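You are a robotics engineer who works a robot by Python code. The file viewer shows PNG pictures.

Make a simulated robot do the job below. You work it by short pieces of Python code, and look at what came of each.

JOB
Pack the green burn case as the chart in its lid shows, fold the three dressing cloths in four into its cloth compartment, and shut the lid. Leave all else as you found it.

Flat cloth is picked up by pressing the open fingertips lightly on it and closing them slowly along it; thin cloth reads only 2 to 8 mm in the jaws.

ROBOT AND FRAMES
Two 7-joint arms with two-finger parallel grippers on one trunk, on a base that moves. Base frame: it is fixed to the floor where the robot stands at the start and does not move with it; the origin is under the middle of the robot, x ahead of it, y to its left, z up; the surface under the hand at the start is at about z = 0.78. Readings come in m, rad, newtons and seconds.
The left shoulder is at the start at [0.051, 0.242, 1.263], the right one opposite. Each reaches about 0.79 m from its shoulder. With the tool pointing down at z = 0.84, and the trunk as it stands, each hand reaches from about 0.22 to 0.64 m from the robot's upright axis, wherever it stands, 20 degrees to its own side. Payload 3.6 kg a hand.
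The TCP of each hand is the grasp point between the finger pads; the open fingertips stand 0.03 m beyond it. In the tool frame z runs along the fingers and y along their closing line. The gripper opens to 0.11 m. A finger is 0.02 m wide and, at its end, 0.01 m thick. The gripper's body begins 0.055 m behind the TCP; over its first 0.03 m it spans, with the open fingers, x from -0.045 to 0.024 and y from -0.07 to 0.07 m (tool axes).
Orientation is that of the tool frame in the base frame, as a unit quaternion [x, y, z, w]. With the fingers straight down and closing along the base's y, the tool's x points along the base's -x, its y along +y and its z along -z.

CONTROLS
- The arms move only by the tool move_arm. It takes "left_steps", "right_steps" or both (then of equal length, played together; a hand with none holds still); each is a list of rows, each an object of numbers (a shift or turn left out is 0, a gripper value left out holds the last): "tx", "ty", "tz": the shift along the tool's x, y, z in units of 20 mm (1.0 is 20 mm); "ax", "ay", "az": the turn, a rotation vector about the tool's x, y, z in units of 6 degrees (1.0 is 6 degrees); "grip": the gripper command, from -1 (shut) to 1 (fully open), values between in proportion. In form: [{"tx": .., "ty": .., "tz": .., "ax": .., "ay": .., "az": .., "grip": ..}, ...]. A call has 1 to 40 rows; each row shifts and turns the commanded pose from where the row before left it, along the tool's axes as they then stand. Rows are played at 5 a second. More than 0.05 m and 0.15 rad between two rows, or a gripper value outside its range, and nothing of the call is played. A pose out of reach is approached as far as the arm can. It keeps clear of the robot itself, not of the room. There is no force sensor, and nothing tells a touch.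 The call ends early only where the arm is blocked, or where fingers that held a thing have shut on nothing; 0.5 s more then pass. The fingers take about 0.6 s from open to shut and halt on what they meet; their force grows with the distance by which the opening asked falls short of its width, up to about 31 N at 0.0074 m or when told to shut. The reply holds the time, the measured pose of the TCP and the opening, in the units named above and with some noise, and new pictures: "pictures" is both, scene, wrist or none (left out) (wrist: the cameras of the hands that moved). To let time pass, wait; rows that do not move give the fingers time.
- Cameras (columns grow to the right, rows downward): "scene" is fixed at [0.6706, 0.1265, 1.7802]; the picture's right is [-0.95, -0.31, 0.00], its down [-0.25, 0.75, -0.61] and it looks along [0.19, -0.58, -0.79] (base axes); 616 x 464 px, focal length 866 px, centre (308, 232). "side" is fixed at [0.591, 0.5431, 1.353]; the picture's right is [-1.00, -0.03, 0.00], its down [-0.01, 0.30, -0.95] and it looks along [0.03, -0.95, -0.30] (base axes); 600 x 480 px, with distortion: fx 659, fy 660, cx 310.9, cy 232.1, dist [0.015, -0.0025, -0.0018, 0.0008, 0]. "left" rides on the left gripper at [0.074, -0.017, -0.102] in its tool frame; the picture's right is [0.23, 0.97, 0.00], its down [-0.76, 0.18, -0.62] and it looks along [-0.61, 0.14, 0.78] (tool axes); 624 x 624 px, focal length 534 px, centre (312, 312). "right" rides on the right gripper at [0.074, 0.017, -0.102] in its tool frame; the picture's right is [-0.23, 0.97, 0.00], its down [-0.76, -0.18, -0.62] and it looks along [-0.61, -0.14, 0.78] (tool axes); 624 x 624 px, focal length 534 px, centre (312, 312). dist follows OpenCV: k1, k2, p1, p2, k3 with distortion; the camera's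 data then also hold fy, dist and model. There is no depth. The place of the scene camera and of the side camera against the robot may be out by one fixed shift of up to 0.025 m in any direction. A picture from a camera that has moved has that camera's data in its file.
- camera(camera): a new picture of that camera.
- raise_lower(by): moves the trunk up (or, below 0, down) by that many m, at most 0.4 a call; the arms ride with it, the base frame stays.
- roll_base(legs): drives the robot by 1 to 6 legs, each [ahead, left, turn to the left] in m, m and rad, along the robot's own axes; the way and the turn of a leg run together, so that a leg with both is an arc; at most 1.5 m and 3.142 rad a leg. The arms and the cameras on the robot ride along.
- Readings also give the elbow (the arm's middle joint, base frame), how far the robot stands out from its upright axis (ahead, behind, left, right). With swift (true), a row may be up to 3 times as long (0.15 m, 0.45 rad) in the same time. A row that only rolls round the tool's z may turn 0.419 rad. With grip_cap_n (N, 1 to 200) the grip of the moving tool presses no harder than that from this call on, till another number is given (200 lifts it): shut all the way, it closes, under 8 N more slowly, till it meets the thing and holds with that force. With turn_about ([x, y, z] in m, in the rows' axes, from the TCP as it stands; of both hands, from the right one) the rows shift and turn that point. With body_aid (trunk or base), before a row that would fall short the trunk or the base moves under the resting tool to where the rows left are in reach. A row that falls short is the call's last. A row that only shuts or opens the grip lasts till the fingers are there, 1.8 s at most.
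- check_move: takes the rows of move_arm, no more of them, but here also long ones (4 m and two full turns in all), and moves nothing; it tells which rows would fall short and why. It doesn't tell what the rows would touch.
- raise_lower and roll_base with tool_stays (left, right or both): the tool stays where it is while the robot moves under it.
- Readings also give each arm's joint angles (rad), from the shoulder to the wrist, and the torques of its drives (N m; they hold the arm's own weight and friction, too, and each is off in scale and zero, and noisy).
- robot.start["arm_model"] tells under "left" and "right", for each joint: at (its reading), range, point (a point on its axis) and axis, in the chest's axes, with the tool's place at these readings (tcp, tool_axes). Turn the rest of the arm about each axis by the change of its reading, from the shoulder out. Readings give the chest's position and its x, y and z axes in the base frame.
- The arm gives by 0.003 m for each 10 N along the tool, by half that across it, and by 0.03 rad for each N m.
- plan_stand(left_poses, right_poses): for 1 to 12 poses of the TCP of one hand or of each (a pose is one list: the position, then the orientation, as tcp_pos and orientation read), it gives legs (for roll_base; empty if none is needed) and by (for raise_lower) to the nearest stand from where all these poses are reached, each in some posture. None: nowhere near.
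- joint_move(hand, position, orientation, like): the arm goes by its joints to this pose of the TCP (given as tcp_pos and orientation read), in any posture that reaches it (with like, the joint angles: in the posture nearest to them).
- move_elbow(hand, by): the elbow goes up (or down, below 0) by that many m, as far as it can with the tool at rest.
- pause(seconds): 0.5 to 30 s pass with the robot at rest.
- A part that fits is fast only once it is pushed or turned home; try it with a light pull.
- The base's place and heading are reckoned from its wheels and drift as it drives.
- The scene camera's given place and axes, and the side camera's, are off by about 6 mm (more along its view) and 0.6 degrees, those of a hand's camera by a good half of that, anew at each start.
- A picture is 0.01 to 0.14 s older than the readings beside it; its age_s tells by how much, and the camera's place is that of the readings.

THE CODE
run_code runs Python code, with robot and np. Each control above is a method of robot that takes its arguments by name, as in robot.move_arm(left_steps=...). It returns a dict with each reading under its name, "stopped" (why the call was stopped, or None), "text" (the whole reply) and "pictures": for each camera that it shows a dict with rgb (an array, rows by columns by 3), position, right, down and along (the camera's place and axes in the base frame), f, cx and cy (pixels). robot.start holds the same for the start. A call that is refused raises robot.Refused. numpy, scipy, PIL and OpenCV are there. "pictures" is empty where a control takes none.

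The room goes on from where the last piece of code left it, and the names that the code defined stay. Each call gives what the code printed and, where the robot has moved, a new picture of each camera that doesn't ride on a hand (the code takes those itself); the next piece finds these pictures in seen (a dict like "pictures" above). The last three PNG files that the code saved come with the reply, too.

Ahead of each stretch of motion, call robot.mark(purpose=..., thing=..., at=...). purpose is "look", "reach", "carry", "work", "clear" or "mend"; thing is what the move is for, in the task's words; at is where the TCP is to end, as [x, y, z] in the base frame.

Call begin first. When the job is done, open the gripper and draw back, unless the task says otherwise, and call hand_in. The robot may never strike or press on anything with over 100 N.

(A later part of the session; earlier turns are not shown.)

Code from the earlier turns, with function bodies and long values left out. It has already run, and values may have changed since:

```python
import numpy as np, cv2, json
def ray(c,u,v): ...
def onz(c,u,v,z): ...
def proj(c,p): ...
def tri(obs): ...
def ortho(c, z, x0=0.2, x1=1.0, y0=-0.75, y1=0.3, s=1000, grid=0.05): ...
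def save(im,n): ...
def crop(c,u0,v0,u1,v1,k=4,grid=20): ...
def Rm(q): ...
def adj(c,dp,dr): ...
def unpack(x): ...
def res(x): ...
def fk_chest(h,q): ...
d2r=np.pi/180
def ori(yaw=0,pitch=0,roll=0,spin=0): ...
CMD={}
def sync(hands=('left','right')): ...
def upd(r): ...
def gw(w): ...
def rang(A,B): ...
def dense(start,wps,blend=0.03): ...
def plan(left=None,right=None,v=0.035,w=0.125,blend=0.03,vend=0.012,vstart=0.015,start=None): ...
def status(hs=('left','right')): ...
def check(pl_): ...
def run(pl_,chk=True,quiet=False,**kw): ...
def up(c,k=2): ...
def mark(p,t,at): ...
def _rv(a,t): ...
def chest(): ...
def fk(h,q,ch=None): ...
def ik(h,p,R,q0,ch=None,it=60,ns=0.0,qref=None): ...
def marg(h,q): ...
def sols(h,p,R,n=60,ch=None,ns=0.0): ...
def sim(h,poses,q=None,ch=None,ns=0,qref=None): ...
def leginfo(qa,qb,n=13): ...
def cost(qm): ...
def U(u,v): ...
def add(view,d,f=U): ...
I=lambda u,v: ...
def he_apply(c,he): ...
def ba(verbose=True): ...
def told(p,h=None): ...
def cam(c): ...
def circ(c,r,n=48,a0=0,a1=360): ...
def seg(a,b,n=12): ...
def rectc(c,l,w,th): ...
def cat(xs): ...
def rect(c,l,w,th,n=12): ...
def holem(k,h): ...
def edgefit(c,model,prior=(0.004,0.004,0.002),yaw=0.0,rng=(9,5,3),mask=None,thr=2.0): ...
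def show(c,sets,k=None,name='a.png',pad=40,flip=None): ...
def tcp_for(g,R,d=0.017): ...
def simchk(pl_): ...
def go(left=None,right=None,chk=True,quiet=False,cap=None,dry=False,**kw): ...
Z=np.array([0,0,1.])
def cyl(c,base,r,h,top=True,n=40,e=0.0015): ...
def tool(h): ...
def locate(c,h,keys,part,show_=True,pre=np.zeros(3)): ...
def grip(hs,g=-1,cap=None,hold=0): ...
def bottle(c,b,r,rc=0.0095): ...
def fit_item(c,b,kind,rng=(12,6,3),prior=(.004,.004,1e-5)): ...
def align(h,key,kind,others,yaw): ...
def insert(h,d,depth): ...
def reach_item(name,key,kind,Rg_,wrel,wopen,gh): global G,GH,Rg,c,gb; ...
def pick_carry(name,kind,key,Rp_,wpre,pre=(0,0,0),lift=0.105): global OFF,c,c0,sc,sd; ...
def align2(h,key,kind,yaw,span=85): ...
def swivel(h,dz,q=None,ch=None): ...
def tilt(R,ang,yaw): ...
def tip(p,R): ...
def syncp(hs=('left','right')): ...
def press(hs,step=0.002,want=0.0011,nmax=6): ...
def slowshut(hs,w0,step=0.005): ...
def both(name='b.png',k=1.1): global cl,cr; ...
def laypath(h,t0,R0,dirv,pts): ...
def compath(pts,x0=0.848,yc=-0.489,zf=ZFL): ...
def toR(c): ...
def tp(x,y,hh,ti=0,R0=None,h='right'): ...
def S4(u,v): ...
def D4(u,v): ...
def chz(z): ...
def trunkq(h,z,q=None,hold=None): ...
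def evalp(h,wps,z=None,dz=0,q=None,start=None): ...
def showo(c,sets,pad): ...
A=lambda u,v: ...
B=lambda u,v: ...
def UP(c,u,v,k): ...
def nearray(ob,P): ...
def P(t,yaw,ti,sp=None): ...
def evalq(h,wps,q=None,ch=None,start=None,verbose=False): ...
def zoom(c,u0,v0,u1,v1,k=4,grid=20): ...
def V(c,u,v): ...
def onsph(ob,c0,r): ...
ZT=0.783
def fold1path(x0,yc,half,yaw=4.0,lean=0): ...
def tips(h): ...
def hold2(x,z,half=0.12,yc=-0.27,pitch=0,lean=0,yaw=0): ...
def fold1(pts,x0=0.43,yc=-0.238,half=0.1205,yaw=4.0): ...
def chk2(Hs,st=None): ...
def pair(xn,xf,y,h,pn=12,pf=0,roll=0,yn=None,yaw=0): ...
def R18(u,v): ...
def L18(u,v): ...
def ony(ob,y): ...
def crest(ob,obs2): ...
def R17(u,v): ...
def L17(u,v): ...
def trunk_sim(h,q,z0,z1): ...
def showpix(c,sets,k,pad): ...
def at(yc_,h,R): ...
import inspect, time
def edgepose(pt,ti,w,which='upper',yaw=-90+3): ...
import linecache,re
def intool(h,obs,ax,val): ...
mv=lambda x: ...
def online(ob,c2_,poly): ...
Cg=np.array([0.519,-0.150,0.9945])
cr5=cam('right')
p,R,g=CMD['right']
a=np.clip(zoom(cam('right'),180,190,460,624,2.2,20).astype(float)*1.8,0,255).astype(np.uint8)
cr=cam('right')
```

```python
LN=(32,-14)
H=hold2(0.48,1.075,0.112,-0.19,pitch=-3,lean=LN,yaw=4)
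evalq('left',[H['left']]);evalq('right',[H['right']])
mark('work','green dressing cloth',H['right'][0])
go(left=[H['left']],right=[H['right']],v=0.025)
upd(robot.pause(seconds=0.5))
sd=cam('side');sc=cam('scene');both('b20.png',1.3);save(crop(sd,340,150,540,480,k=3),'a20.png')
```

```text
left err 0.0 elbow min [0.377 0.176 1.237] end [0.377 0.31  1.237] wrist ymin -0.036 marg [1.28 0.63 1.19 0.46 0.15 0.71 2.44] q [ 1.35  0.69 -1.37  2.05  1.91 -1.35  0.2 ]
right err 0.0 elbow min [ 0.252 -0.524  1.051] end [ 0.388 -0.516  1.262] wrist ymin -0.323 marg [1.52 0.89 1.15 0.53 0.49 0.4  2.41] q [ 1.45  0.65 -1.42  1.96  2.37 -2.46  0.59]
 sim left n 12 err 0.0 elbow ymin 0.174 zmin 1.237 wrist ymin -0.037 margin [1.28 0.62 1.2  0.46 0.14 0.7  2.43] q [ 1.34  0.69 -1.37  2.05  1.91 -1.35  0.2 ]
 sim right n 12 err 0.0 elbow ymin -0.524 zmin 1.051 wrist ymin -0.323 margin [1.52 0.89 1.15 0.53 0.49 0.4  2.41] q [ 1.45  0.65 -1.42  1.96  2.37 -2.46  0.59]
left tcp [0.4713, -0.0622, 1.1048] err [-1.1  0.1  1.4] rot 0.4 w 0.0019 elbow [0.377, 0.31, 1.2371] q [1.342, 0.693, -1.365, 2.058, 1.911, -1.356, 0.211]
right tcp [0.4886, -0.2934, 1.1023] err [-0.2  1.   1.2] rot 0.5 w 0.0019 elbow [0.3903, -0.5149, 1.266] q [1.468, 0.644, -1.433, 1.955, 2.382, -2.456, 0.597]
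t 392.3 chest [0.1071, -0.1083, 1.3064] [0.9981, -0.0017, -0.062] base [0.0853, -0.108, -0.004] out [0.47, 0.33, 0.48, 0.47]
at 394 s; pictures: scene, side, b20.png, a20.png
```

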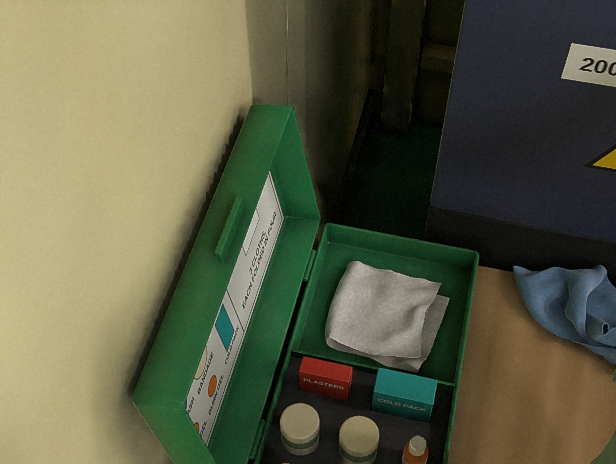

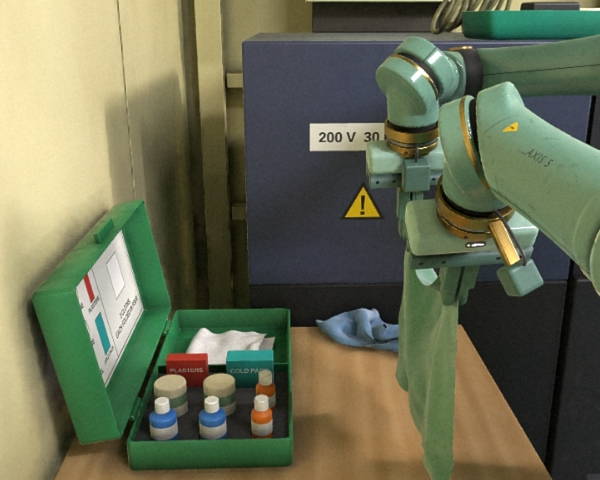

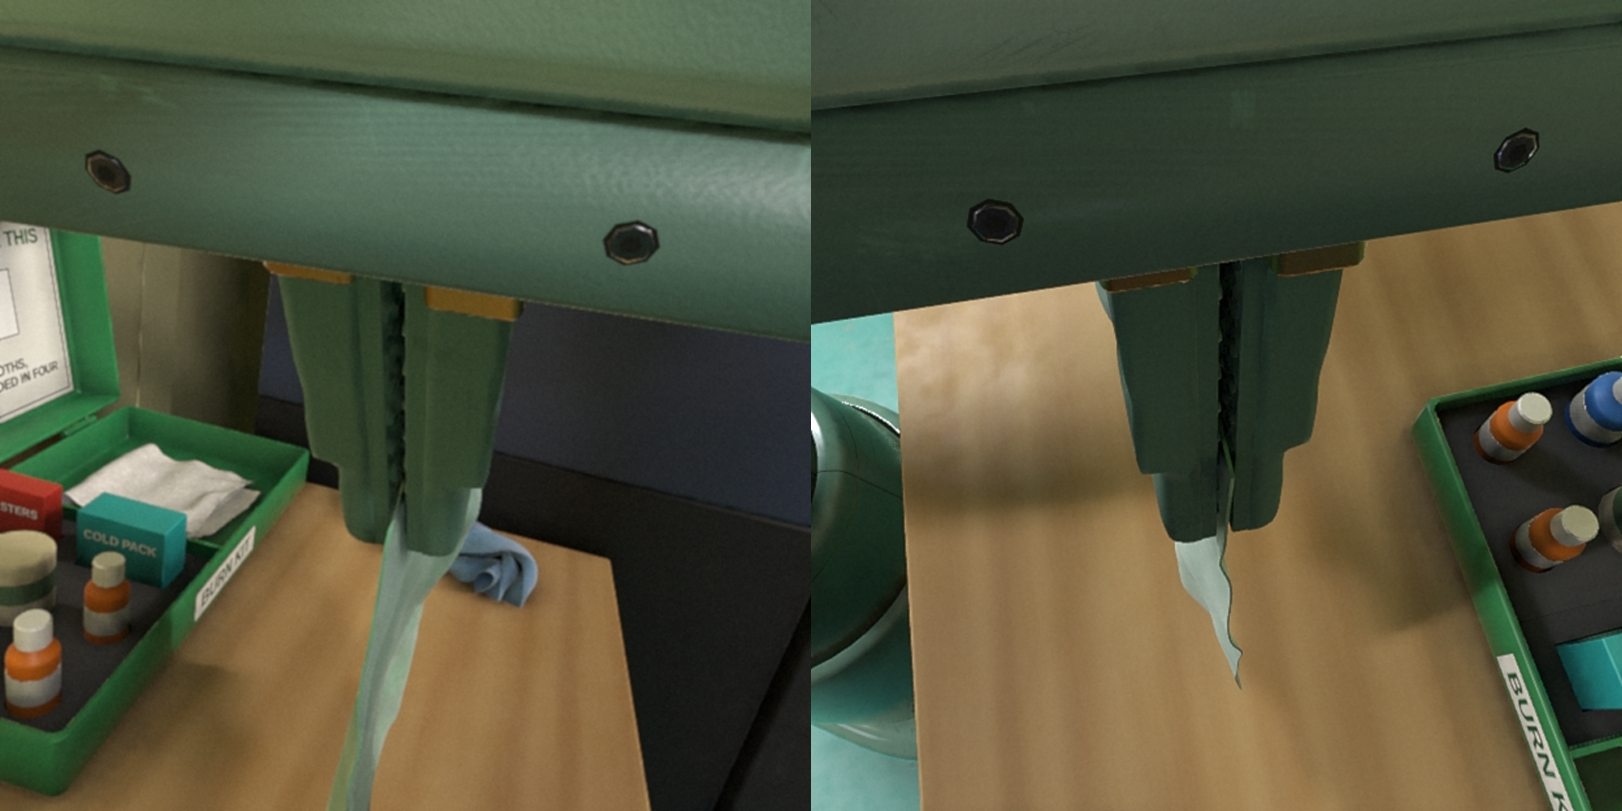

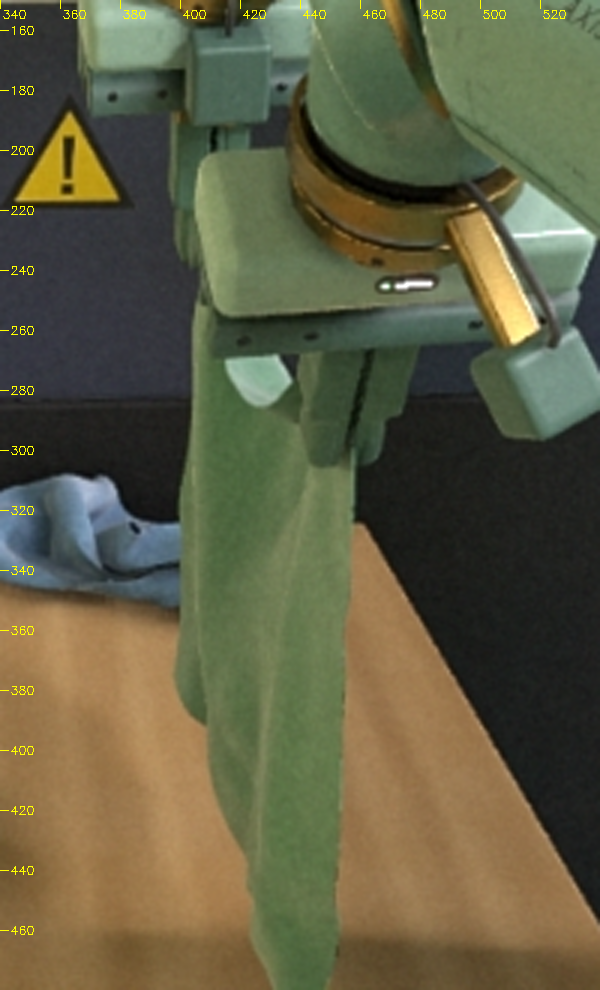

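```python
cr=cam('right');cl=cam('left');sd=cam('side');sc=cam('scene')
save(np.hstack([zoom(cr,240,380,400,580,5),crop(sd,380,300,460,480,k=5)[:900].repeat(1,0).tolist() and np.pad(crop(sd,380,300,460,480,k=5),((0,100),(0,0),(0,0)))]),'a21.png')
save(crop(sc,540,400,616,464,8),'c21.png')
print(tips('left'),tips('right'))
for L_ in (0.245,0.255,0.265): 
    x=onsph(V(cr,330,529),tips('right'),L_)[1];print(L_,x,proj(sd,x).round(0),proj(sc,x).round(0))
```

```text
[ 0.4719 -0.078   1.0789] [ 0.4883 -0.301   1.0737]
0.245 [ 0.4981 -0.3324  0.8309] [394. 381.] [586. 466.]
0.255 [ 0.4985 -0.3321  0.8208] [393. 386.] [584. 469.]
0.265 [ 0.4989 -0.3318  0.8107] [393. 392.] [581. 473.]
at 395 s; pictures: a21.png, c21.png
```

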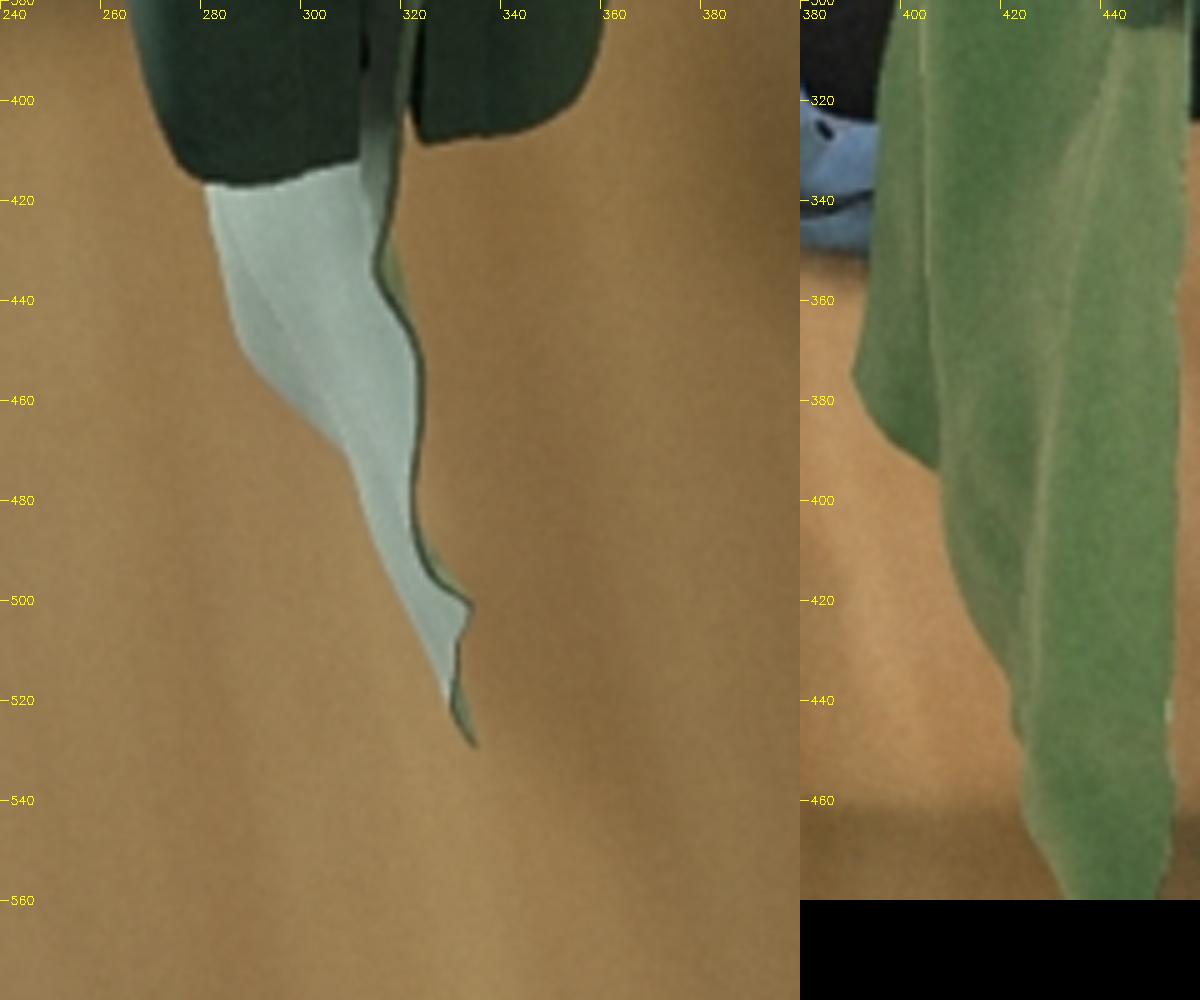

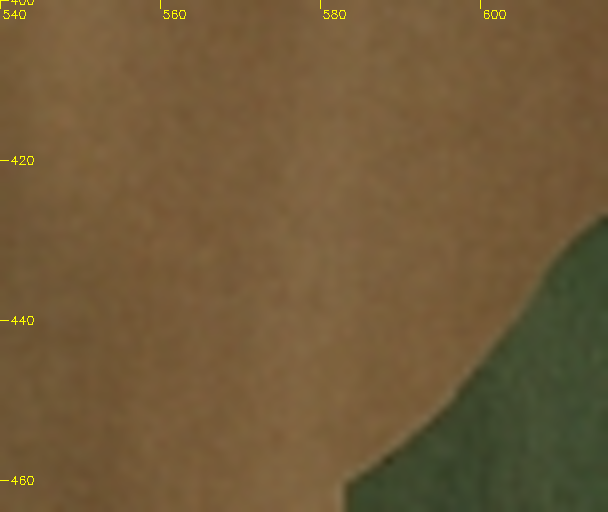

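```python
BR,e=tri([V(cr,335,529),(sd,390.5,375),(sc,583,461)]);print(BR,e,np.linalg.norm(BR-tips('right')),tips('right')[2]-BR[2])
print(tri([V(cr,335,529),(sd,390.5,375)]))
LN=(30,-14)
Hs=fold1([(0.0,0.262,-6,LN),(0.06,0.205,0,LN),(0.185,0.095,10,(25,-14))],x0=0.43,yc=-0.195,half=0.120)
for h in ('left','right'):
    for n in (1,3): evalq(h,[H[h] for H in Hs[:n]])
```

```text
[ 0.5028 -0.3331  0.8392] [0.0017, 0.0008, 0.0014] 0.23708539750942356 0.23445552197700548
(array([ 0.5021, -0.3333,  0.8397]), [0.0011, 0.0011])
left err 0.0002 elbow min [0.367 0.312 1.223] end [0.367 0.317 1.223] wrist ymin 0.036 marg [1.64 1.1  1.14 0.33 0.97 1.51 2.69] q [ 1.28  0.72 -1.42  2.18  1.82 -1.34  0.31]
left err 0.0 elbow min [0.363 0.237 1.147] end [0.377 0.237 1.147] wrist ymin 0.028 marg [1.64 0.83 1.14 0.37 0.97 1.51 2.63] q [ 1.05  0.43 -1.41  1.35  1.49 -1.08 -0.37]
right err 0.0001 elbow min [ 0.371 -0.536  1.245] end [ 0.371 -0.536  1.245] wrist ymin -0.26 marg [1.52 1.07 1.11 0.4  0.5  0.42 2.36] q [ 1.38  0.73 -1.45  2.11  2.33 -2.41  0.64]
right err 0.0 elbow min [ 0.356 -0.531  1.12 ] end [ 0.363 -0.437  1.12 ] wrist ymin -0.259 marg [1.53 0.77 1.12 0.45 0.5  0.42 2.38] q [ 0.93  0.36 -1.12  1.28  1.21 -1.88 -0.22]
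at 395 s; pictures: none, as the robot has not moved
```

```python
def deeper(H,d=0.010,pitch=0):
    v=np.array([np.sin(pitch*d2r),0,-np.cos(pitch*d2r)])*d
    return {'left':H['left'],'right':(H['right'][0]+v,H['right'][1])}
pts=[(0.0,0.256,-6,LN),(0.06,0.195,0,LN),(0.175,0.092,10,(27,-14))]
Hs=[deeper(H,0.010,p_[2]) for H,p_ in zip(fold1(pts,x0=0.43,yc=-0.195,half=0.118),pts)]
mark('work','green dressing cloth',Hs[-1]['right'][0])
go(left=[H['left'] for H in Hs],right=[H['right'] for H in Hs],v=0.025)
cl=cam('left');cr=cam('right');sd=cam('side');sc=cam('scene')
save(np.hstack([up(cl,1.3),up(cr,1.3)]),'a22.png');save(crop(sd,270,240,520,480,k=4),'c22.png')
```

```text
sim left n 13 err 0.0 elbow ymin 0.244 zmin 1.143 wrist ymin 0.032 margin [1.64 0.85 1.14 0.38 0.98 1.51 2.62] q [ 1.03  0.45 -1.4   1.39  1.47 -1.04 -0.38]
 sim right n 13 err 0.0 elbow ymin -0.53 zmin 1.116 wrist ymin -0.257 margin [1.54 0.77 1.13 0.45 0.51 0.42 2.39] q [ 0.91  0.37 -1.16  1.29  1.19 -1.84 -0.21]
left tcp [0.5899, -0.0523, 0.905] err [-0.9 -0.5  0.7] rot 0.1 w 0.0019 elbow [0.371, 0.2449, 1.1423] q [1.031, 0.457, -1.405, 1.4, 1.473, -1.042, -0.374]
right tcp [0.6075, -0.2941, 0.8912] err [-1.5 -0.5  0.4] rot 0.6 w 0.0019 elbow [0.365, -0.4429, 1.124] q [0.951, 0.389, -1.22, 1.299, 1.241, -1.829, -0.185]
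t 397.6 chest [0.1074, -0.1082, 1.3051] [0.998, -0.0018, -0.0626] base [0.0853, -0.108, -0.004] out [0.57, 0.33, 0.42, 0.41]
at 398 s; pictures: scene, side, a22.png, c22.png
```

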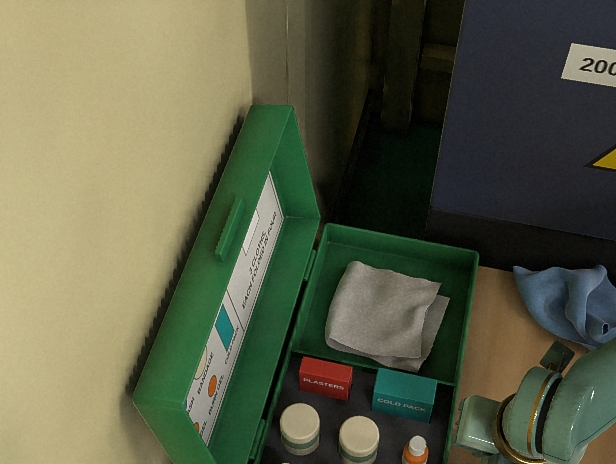

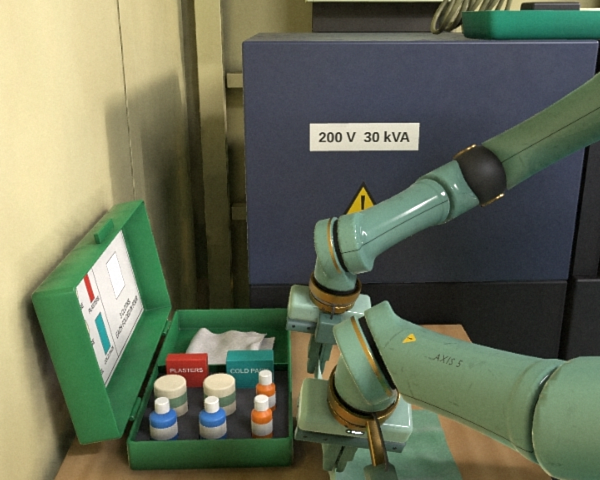

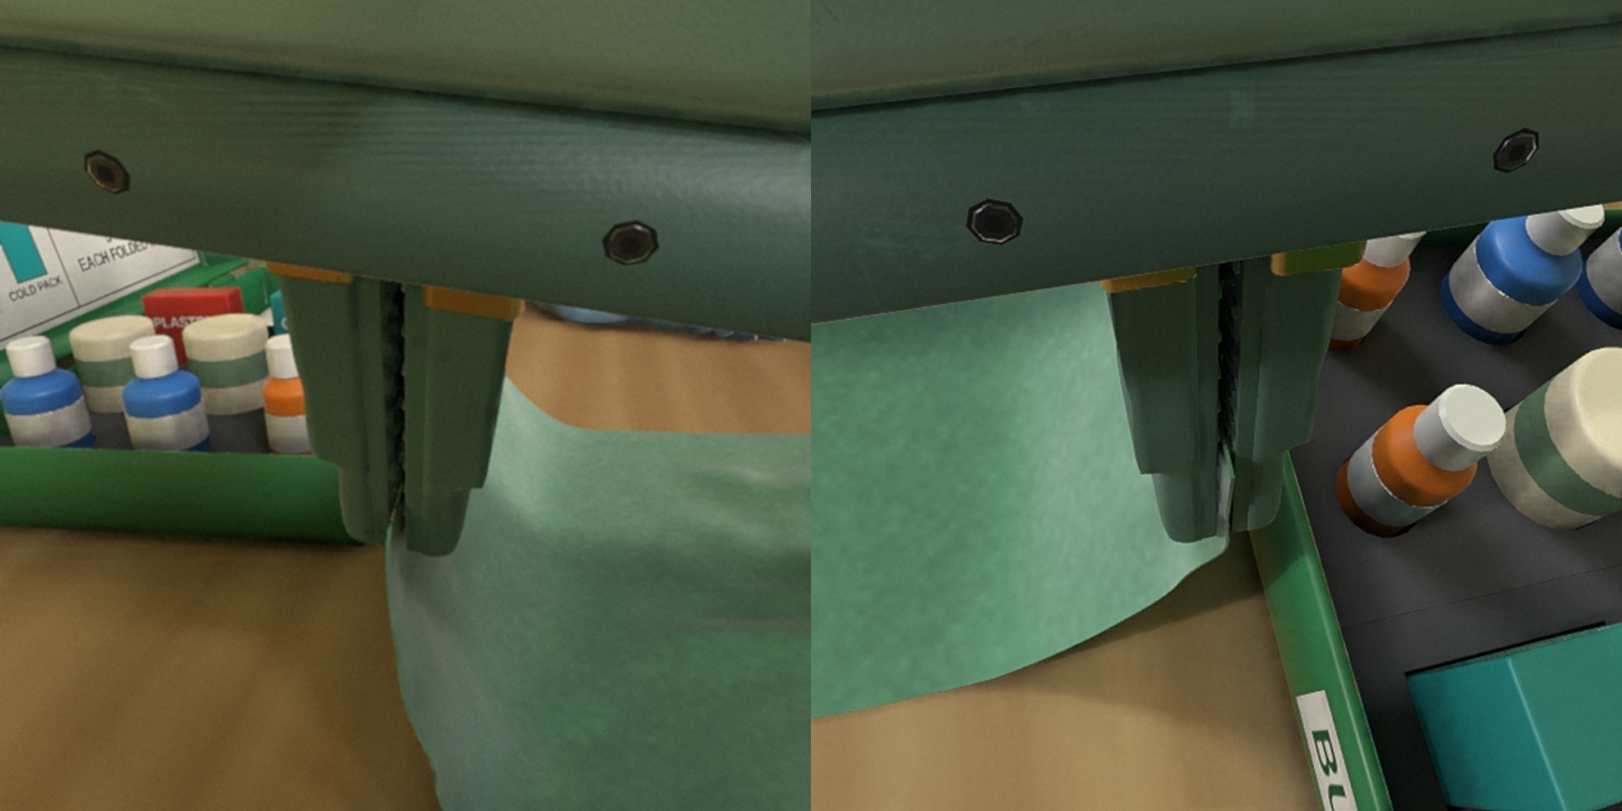

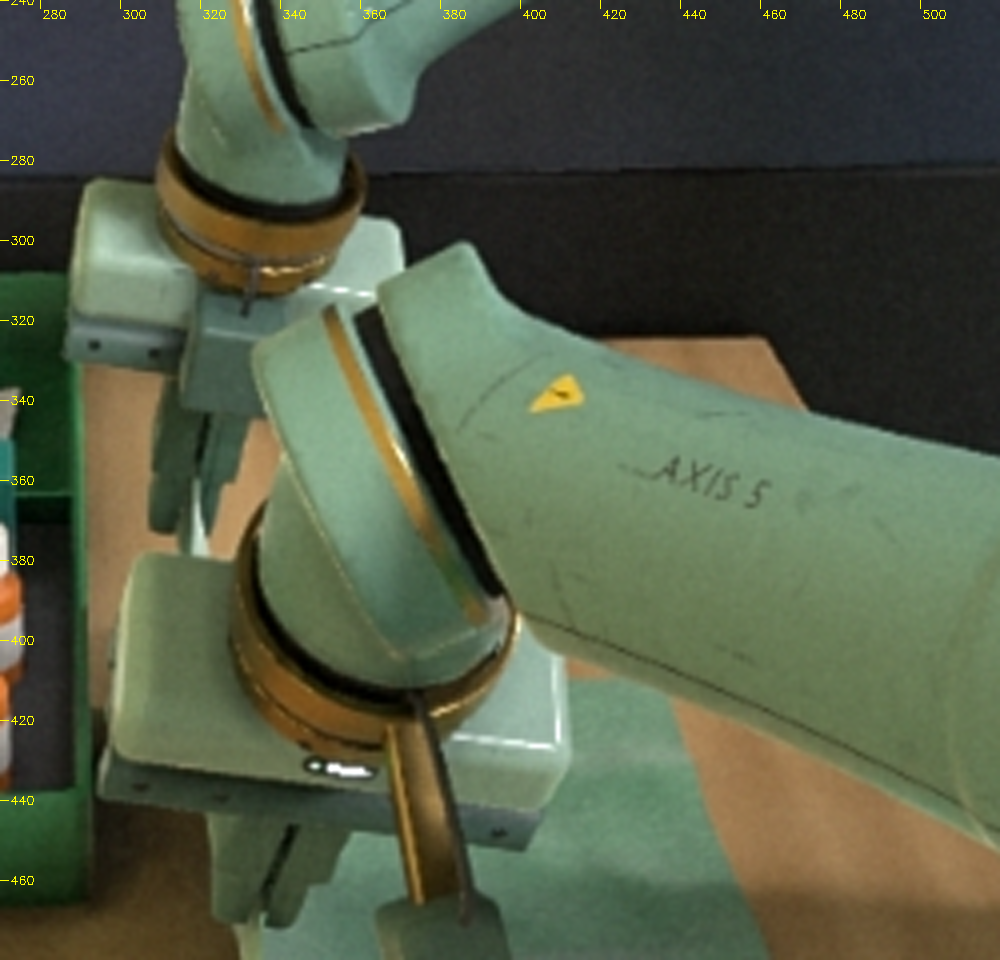

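```python
for uv in [(437,413),(447,445),(462,479),(415,410)]: print(uv,onz(sd,*uv,0.786).round(3))
for uv in [(620,333),(460,331),(338,620),(318,560)]: print('L',uv,onz(*V(cl,*uv),0.789).round(3))
for uv in [(2,552),(100,531),(160,515)]: print('R',uv,onz(*V(cr,*uv),0.783).round(3))
print(tips('left'),tips('right'))
save(np.hstack([ortho(sd,0.786,0.35,0.7,-0.40,0.0,1500),ortho(cl,0.789,0.35,0.7,-0.40,0.0,1500),ortho(cr,0.783,0.35,0.7,-0.40,0.0,1500)]),'d23.png')
```

```text
(437, 413) [ 0.432 -0.316  0.786]
(447, 445) [ 0.43  -0.237  0.786]
(462, 479) [ 0.423 -0.165  0.786]
(415, 410) [ 0.465 -0.323  0.786]
L (620, 333) [ 0.454 -0.305  0.789]
L (460, 331) [ 0.557 -0.296  0.789]
L (338, 620) [ 0.592 -0.063  0.789]
L (318, 560) [ 0.605 -0.086  0.789]
R (2, 552) [ 0.519 -0.326  0.783]
R (100, 531) [ 0.551 -0.324  0.783]
R (160, 515) [ 0.572 -0.322  0.783]
[ 0.5954 -0.0656  0.8787] [ 0.6127 -0.3011  0.8625]
at 398 s; pictures: d23.png
```

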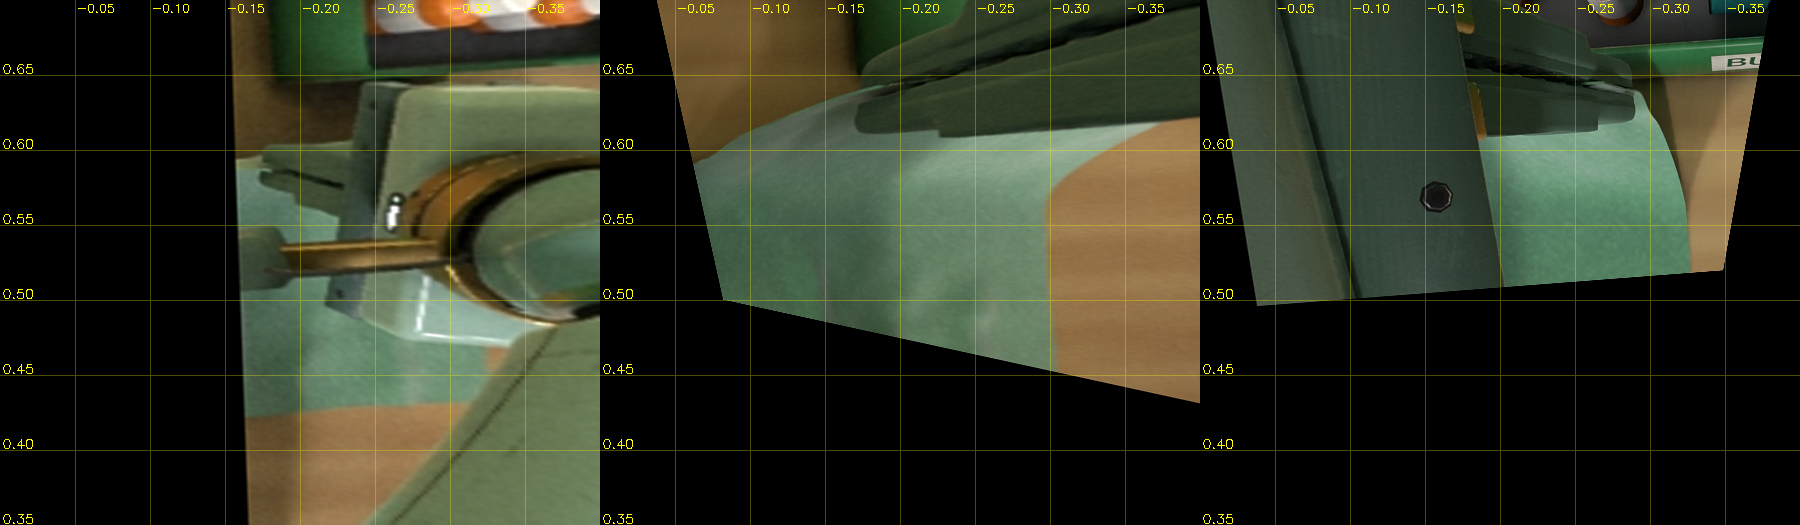

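```python
spec=[(0.545,0.092,-0.192,20,(27,-14)),(0.486,0.055,-0.197,28,(25,-14)),(0.444,0.018,-0.199,33,(24,-13))]
Hb=[deeper(hold2(x,ZT+h_,0.118,y,pitch=pt,lean=ln,yaw=4),0.010,a) for (x,h_,y,pt,ln),a in zip(spec,(25,50,80))]
def lowest(p,R):
    b=[p+R@np.array([x,y,-0.055]) for x in(-0.045,0.024) for y in(-0.07,0.07)]
    return round(min(q[2] for q in b),3),round((p+R@np.array([0.074,0,-0.102]))[2]-0.035,3)
print(lowest(*Hb[-1]['left']),lowest(*Hb[-1]['right']))
mark('work','green dressing cloth',Hb[-1]['right'][0])
go(left=[H['left'] for H in Hb],right=[H['right'] for H in Hb],v=0.022)
cl=cam('left');cr=cam('right');sd=cam('side');sc=cam('scene')
save(np.hstack([up(cl,1.3),up(cr,1.3)]),'a24.png');save(crop(sd,300,300,520,480,k=4),'c24.png')
```

```text
(np.float64(0.823), np.float64(0.845)) (np.float64(0.819), np.float64(0.883))
 sim left n 10 err 0.0 elbow ymin 0.254 zmin 1.052 wrist ymin 0.0 margin [1.67 0.89 1.08 0.64 1.5  1.77 2.7 ] q [ 0.52  0.55 -1.48  1.86  0.21 -1.08  0.3 ]
 sim right n 10 err 0.0 elbow ymin -0.529 zmin 1.078 wrist ymin -0.275 margin [1.69 0.84 1.12 0.63 1.67 1.05 2.66] q [ 0.54  0.7  -1.44  1.89  0.44 -1.63  0.35]
left tcp [0.4187, -0.0708, 0.8284] err [-1.3 -0.6  1.4] rot 0.4 w 0.0019 elbow [0.2521, 0.2701, 1.052] q [0.508, 0.545, -1.471, 1.864, 0.222, -1.096, 0.295]
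right tcp [0.4446, -0.3105, 0.8226] err [-1.1  0.6  1.8] rot 0.6 w 0.0019 elbow [0.246, -0.529, 1.0771] q [0.531, 0.7, -1.424, 1.895, 0.457, -1.649, 0.339]
t 400.6 chest [0.107, -0.1083, 1.306] [0.9981, -0.0018, -0.0623] base [0.0854, -0.108, -0.004] out [0.39, 0.33, 0.44, 0.48]
at 401 s; pictures: scene, side, a24.png, c24.png
```

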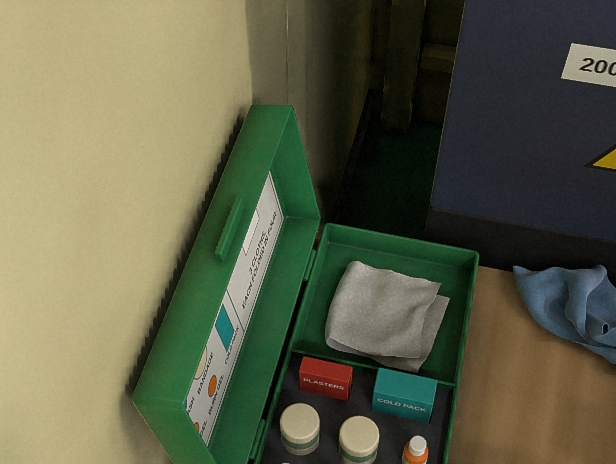

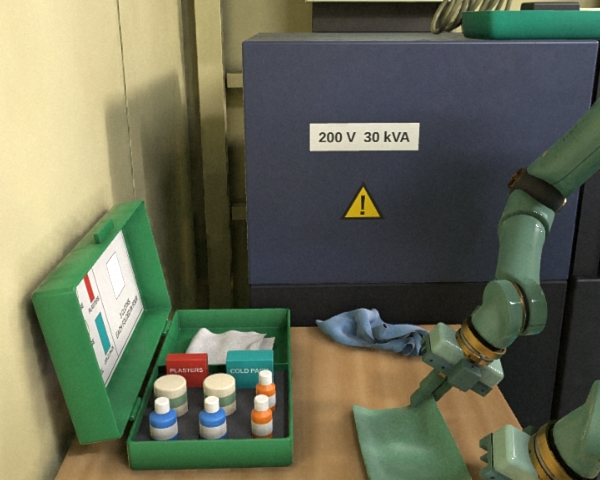

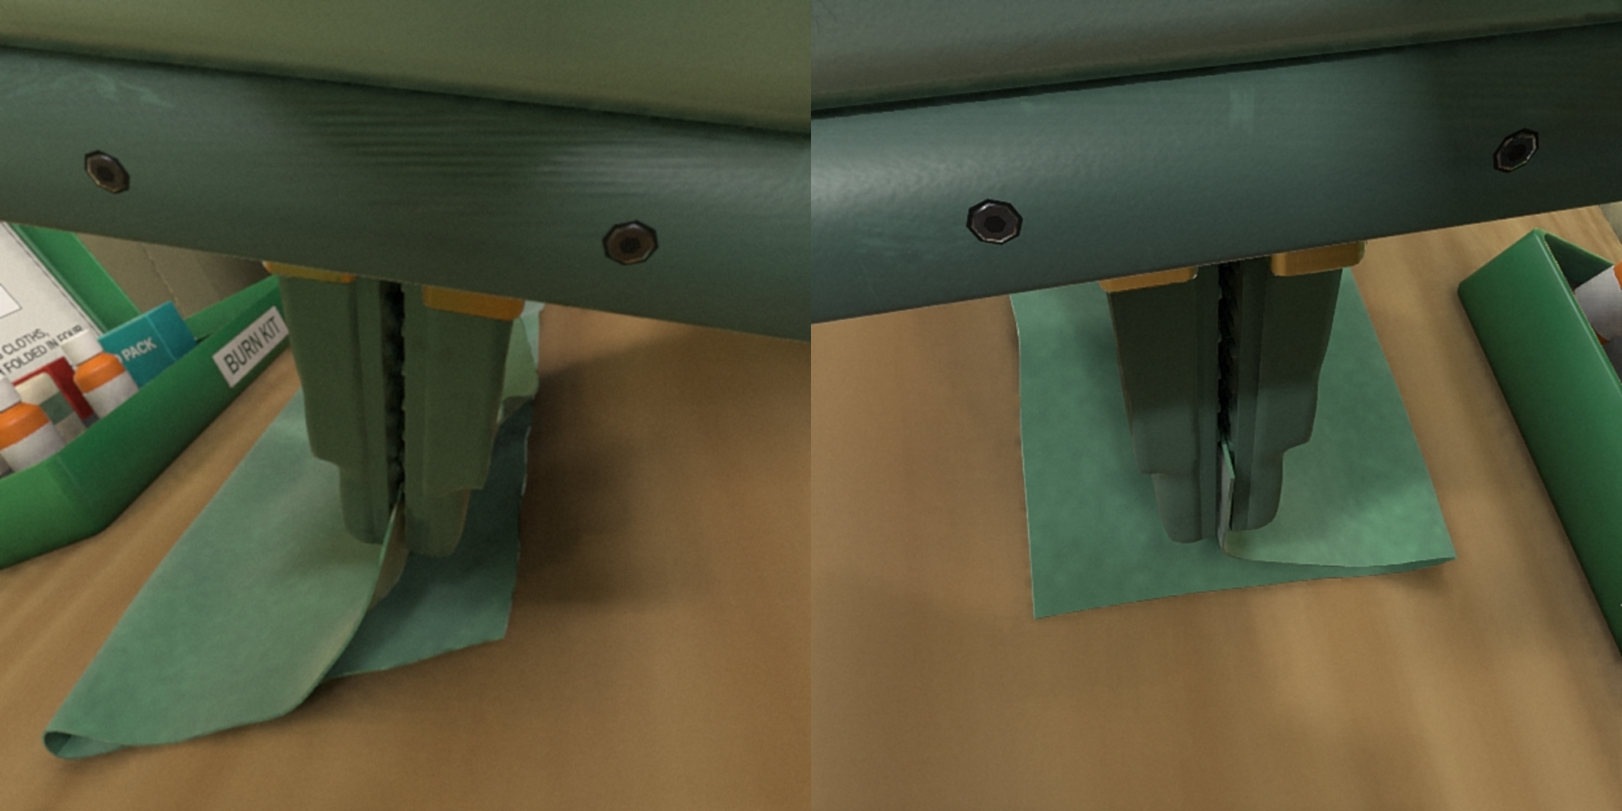

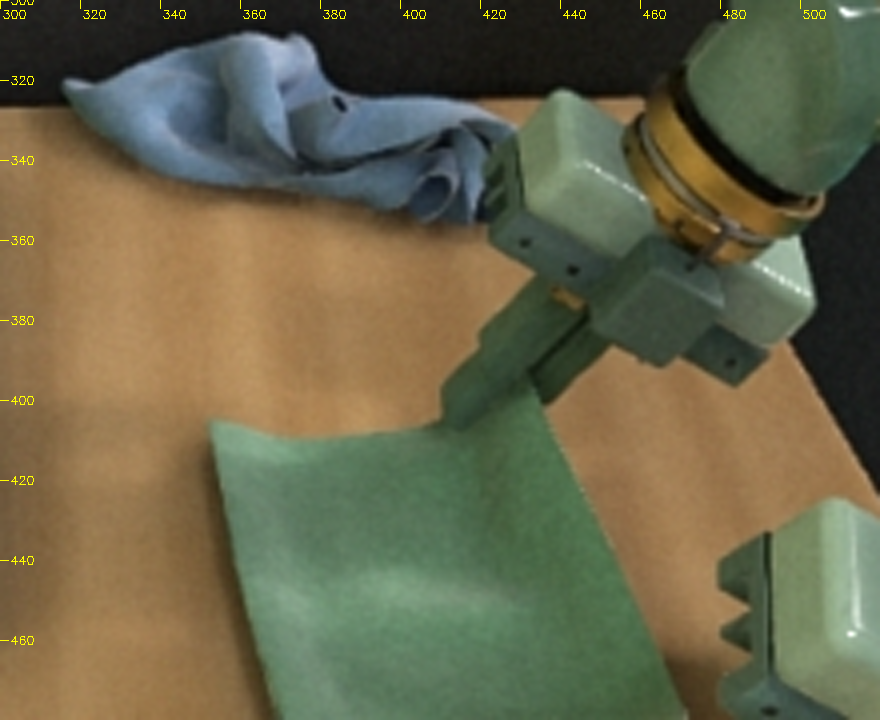

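```python
LL=onz(*V(cl,505/1.3,638/1.3),0.786);LF=onz(*V(cl,45/1.3,742/1.3),0.793)
RL=onz(*V(cr,(1035-811)/1.3,618/1.3),0.782);RF=onz(*V(cr,(1455-811)/1.3,559/1.3),0.790)
print('L lower',LL.round(3),'fold',LF.round(3),'tips',tips('left').round(3))
print('R lower',RL.round(3),'fold',RF.round(3),'tips',tips('right').round(3))
print('L corner',intool('left',V(cl,402/1.3,500/1.3),0,0.0),intool('left',V(cl,402/1.3,500/1.3),0,0.005))
print('R corner',intool('right',V(cr,(1234-811)/1.3,476/1.3),0,0.011))
print('R edge bend',intool('right',V(cr,(1226-811)/1.3,551/1.3),0,0.008))
print(np.linalg.norm(LL-RL),np.linalg.norm(LF-RF))
```

```text
L lower [ 0.416 -0.059  0.786] fold [ 0.527 -0.042  0.793] tips [ 0.434 -0.082  0.805]
R lower [ 0.427 -0.337  0.782] fold [ 0.555 -0.326  0.79 ] tips [ 0.461 -0.316  0.798]
L corner (array([0.    , 0.0005, 0.0269]), array([ 0.4332, -0.0806,  0.808 ])) (array([ 0.005 , -0.0007,  0.0182]), array([ 0.4283, -0.0729,  0.8123]))
R corner (array([ 0.011 , -0.0025,  0.0054]), array([ 0.449 , -0.3222,  0.8216]))
R edge bend (array([ 0.008 , -0.0022,  0.0402]), array([ 0.4676, -0.3259,  0.7923]))
0.2776187089526905 0.2844190863369314
at 401 s; pictures: none, as the robot has not moved
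```

```python
pl,Rl,_=CMD['left'];pr,Rr,_=CMD['right']
pl=pl+np.array([0.001,0.011,0]);pr=pr+np.array([0.001,-0.011,0])
go(left=[(pl,Rl,-1)],right=[(pr,Rr,-1)],v=0.012,quiet=True)
grip(['left','right'],gw(0.024))
a=np.hstack([up(cam('left'),1.0),up(cam('right'),1.0)])
# left parks, right goes on towards the middle of the folded edge
Lp=P([0.47,0.03,0.93],-80,12)
Rp=P([0.535,-0.19,0.875],4,0)
WL=[(pl-0.035*Rl[:,2]+0.008*Z,Rl,gw(0.024)),(*Lp,gw(0.03))]
WR=[(pr-0.035*Rr[:,2]+0.008*Z,Rr,gw(0.024)),(*Rp,gw(0.052))]
evalq('left',WL);evalq('right',WR)
save(a,'a25.png')
```

```text
sim left n 2 err 0.0001 elbow ymin 0.275 zmin 1.055 wrist ymin 0.006 margin [1.66 0.96 1.09 0.64 2.65 1.79 2.71] q [ 0.51  0.58 -1.48  1.87  0.21 -1.06  0.29]
 sim right n 2 err 0.0001 elbow ymin -0.537 zmin 1.08 wrist ymin -0.286 margin [1.69 1.12 1.13 0.62 2.43 1.25 2.67] q [ 0.54  0.73 -1.43  1.89  0.43 -1.6   0.33]
grip [0.0239, 0.0239] t 402.0 None
left err 0.0 elbow min [0.245 0.287 1.06 ] end [0.325 0.329 1.162] wrist ymin 0.016 marg [1.66 1.01 1.1  0.4  1.26 1.24 2.71] q [ 0.98  0.77 -1.31  1.99  1.6  -1.62  0.25]
right err 0.0 elbow min [ 0.239 -0.54   1.038] end [ 0.304 -0.358  1.047] wrist ymin -0.284 marg [1.64 0.48 1.15 0.48 1.62 0.54 1.56] q [ 0.59  0.08 -0.66  1.46  1.24 -2.31  1.45]
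at 402 s; pictures: scene, side, a25.png
```

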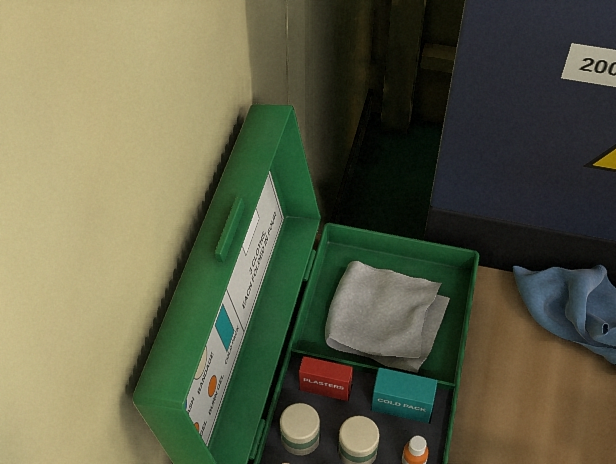

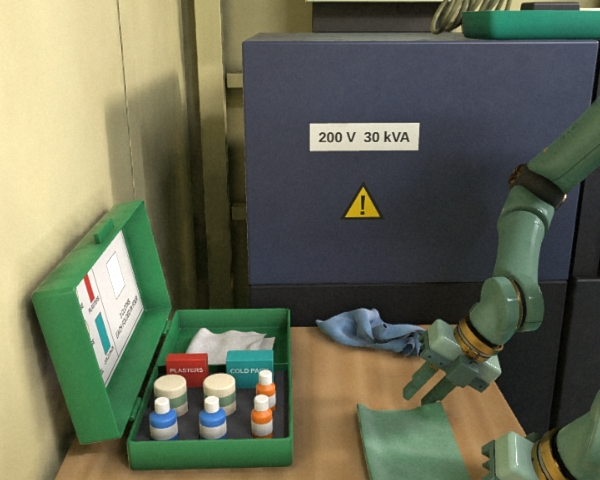

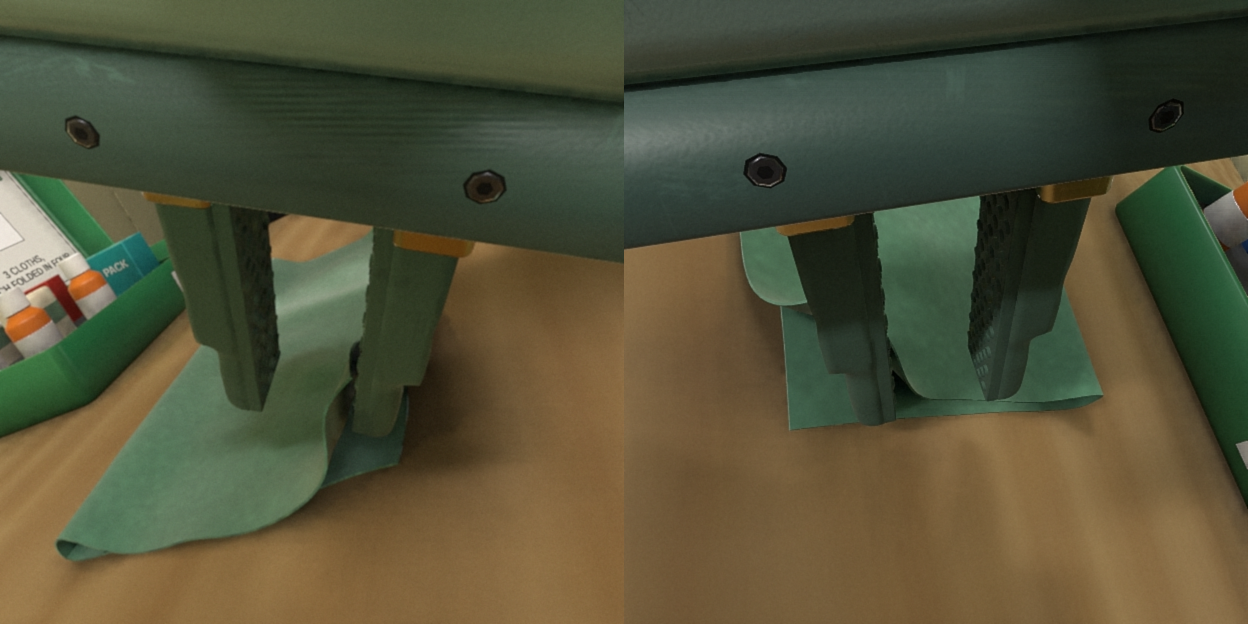

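```python
Lp=P([0.52,0.03,0.96],-80,10)
Rp=P([0.545,-0.185,0.86],4,0)
WL=[(pl-0.035*Rl[:,2]+0.004*Z,Rl,gw(0.024)),(*Lp,gw(0.03))]
WR=[(pr-0.04*Rr[:,2]+0.004*Z,Rr,gw(0.024)),(*Rp,gw(0.052))]
mark('clear','green dressing cloth',Rp[0])
go(left=WL,right=WR,v=[0.015,0.035],blend=0.015)
cl=cam('left');cr=cam('right');sd=cam('side');sc=cam('scene')
save(np.hstack([up(cl,1.3),up(cr,1.3)]),'a26.png')
save(np.hstack([ortho(sd,0.788,0.35,0.65,-0.40,0.0,1500),ortho(cl,0.791,0.35,0.65,-0.40,0.0,1500),ortho(cr,0.785,0.35,0.65,-0.40,0.0,1500)]),'d26.png')
```

```text
sim left n 16 err 0.0001 elbow ymin 0.286 zmin 1.059 wrist ymin 0.015 margin [1.65 1.   1.1  0.42 1.12 1.15 2.71] q [ 1.1   0.69 -1.3   1.83  1.74 -1.72  0.21]
 sim right n 16 err 0.0002 elbow ymin -0.543 zmin 1.038 wrist ymin -0.284 margin [1.64 0.47 1.15 0.47 1.69 0.63 1.64] q [ 0.62  0.06 -0.68  1.36  1.17 -2.2   1.36]
left tcp [0.5187, 0.0351, 0.99] err [-0.4 -0.   0.5] rot 0.3 w 0.0296 elbow [0.355, 0.3109, 1.1831] q [1.114, 0.695, -1.309, 1.838, 1.745, -1.707, 0.213]
right tcp [0.5455, -0.1847, 0.8906] err [0.5 0.3 0.6] rot 0.5 w 0.0532 elbow [0.312, -0.3529, 1.052] q [0.627, 0.066, -0.688, 1.358, 1.189, -2.211, 1.381]
t 406.0 chest [0.1074, -0.1081, 1.3055] [0.998, -0.0018, -0.0627] base [0.0853, -0.108, -0.004] out [0.51, 0.33, 0.49, 0.32]
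at 406 s; pictures: scene, side, a26.png, d26.png
```

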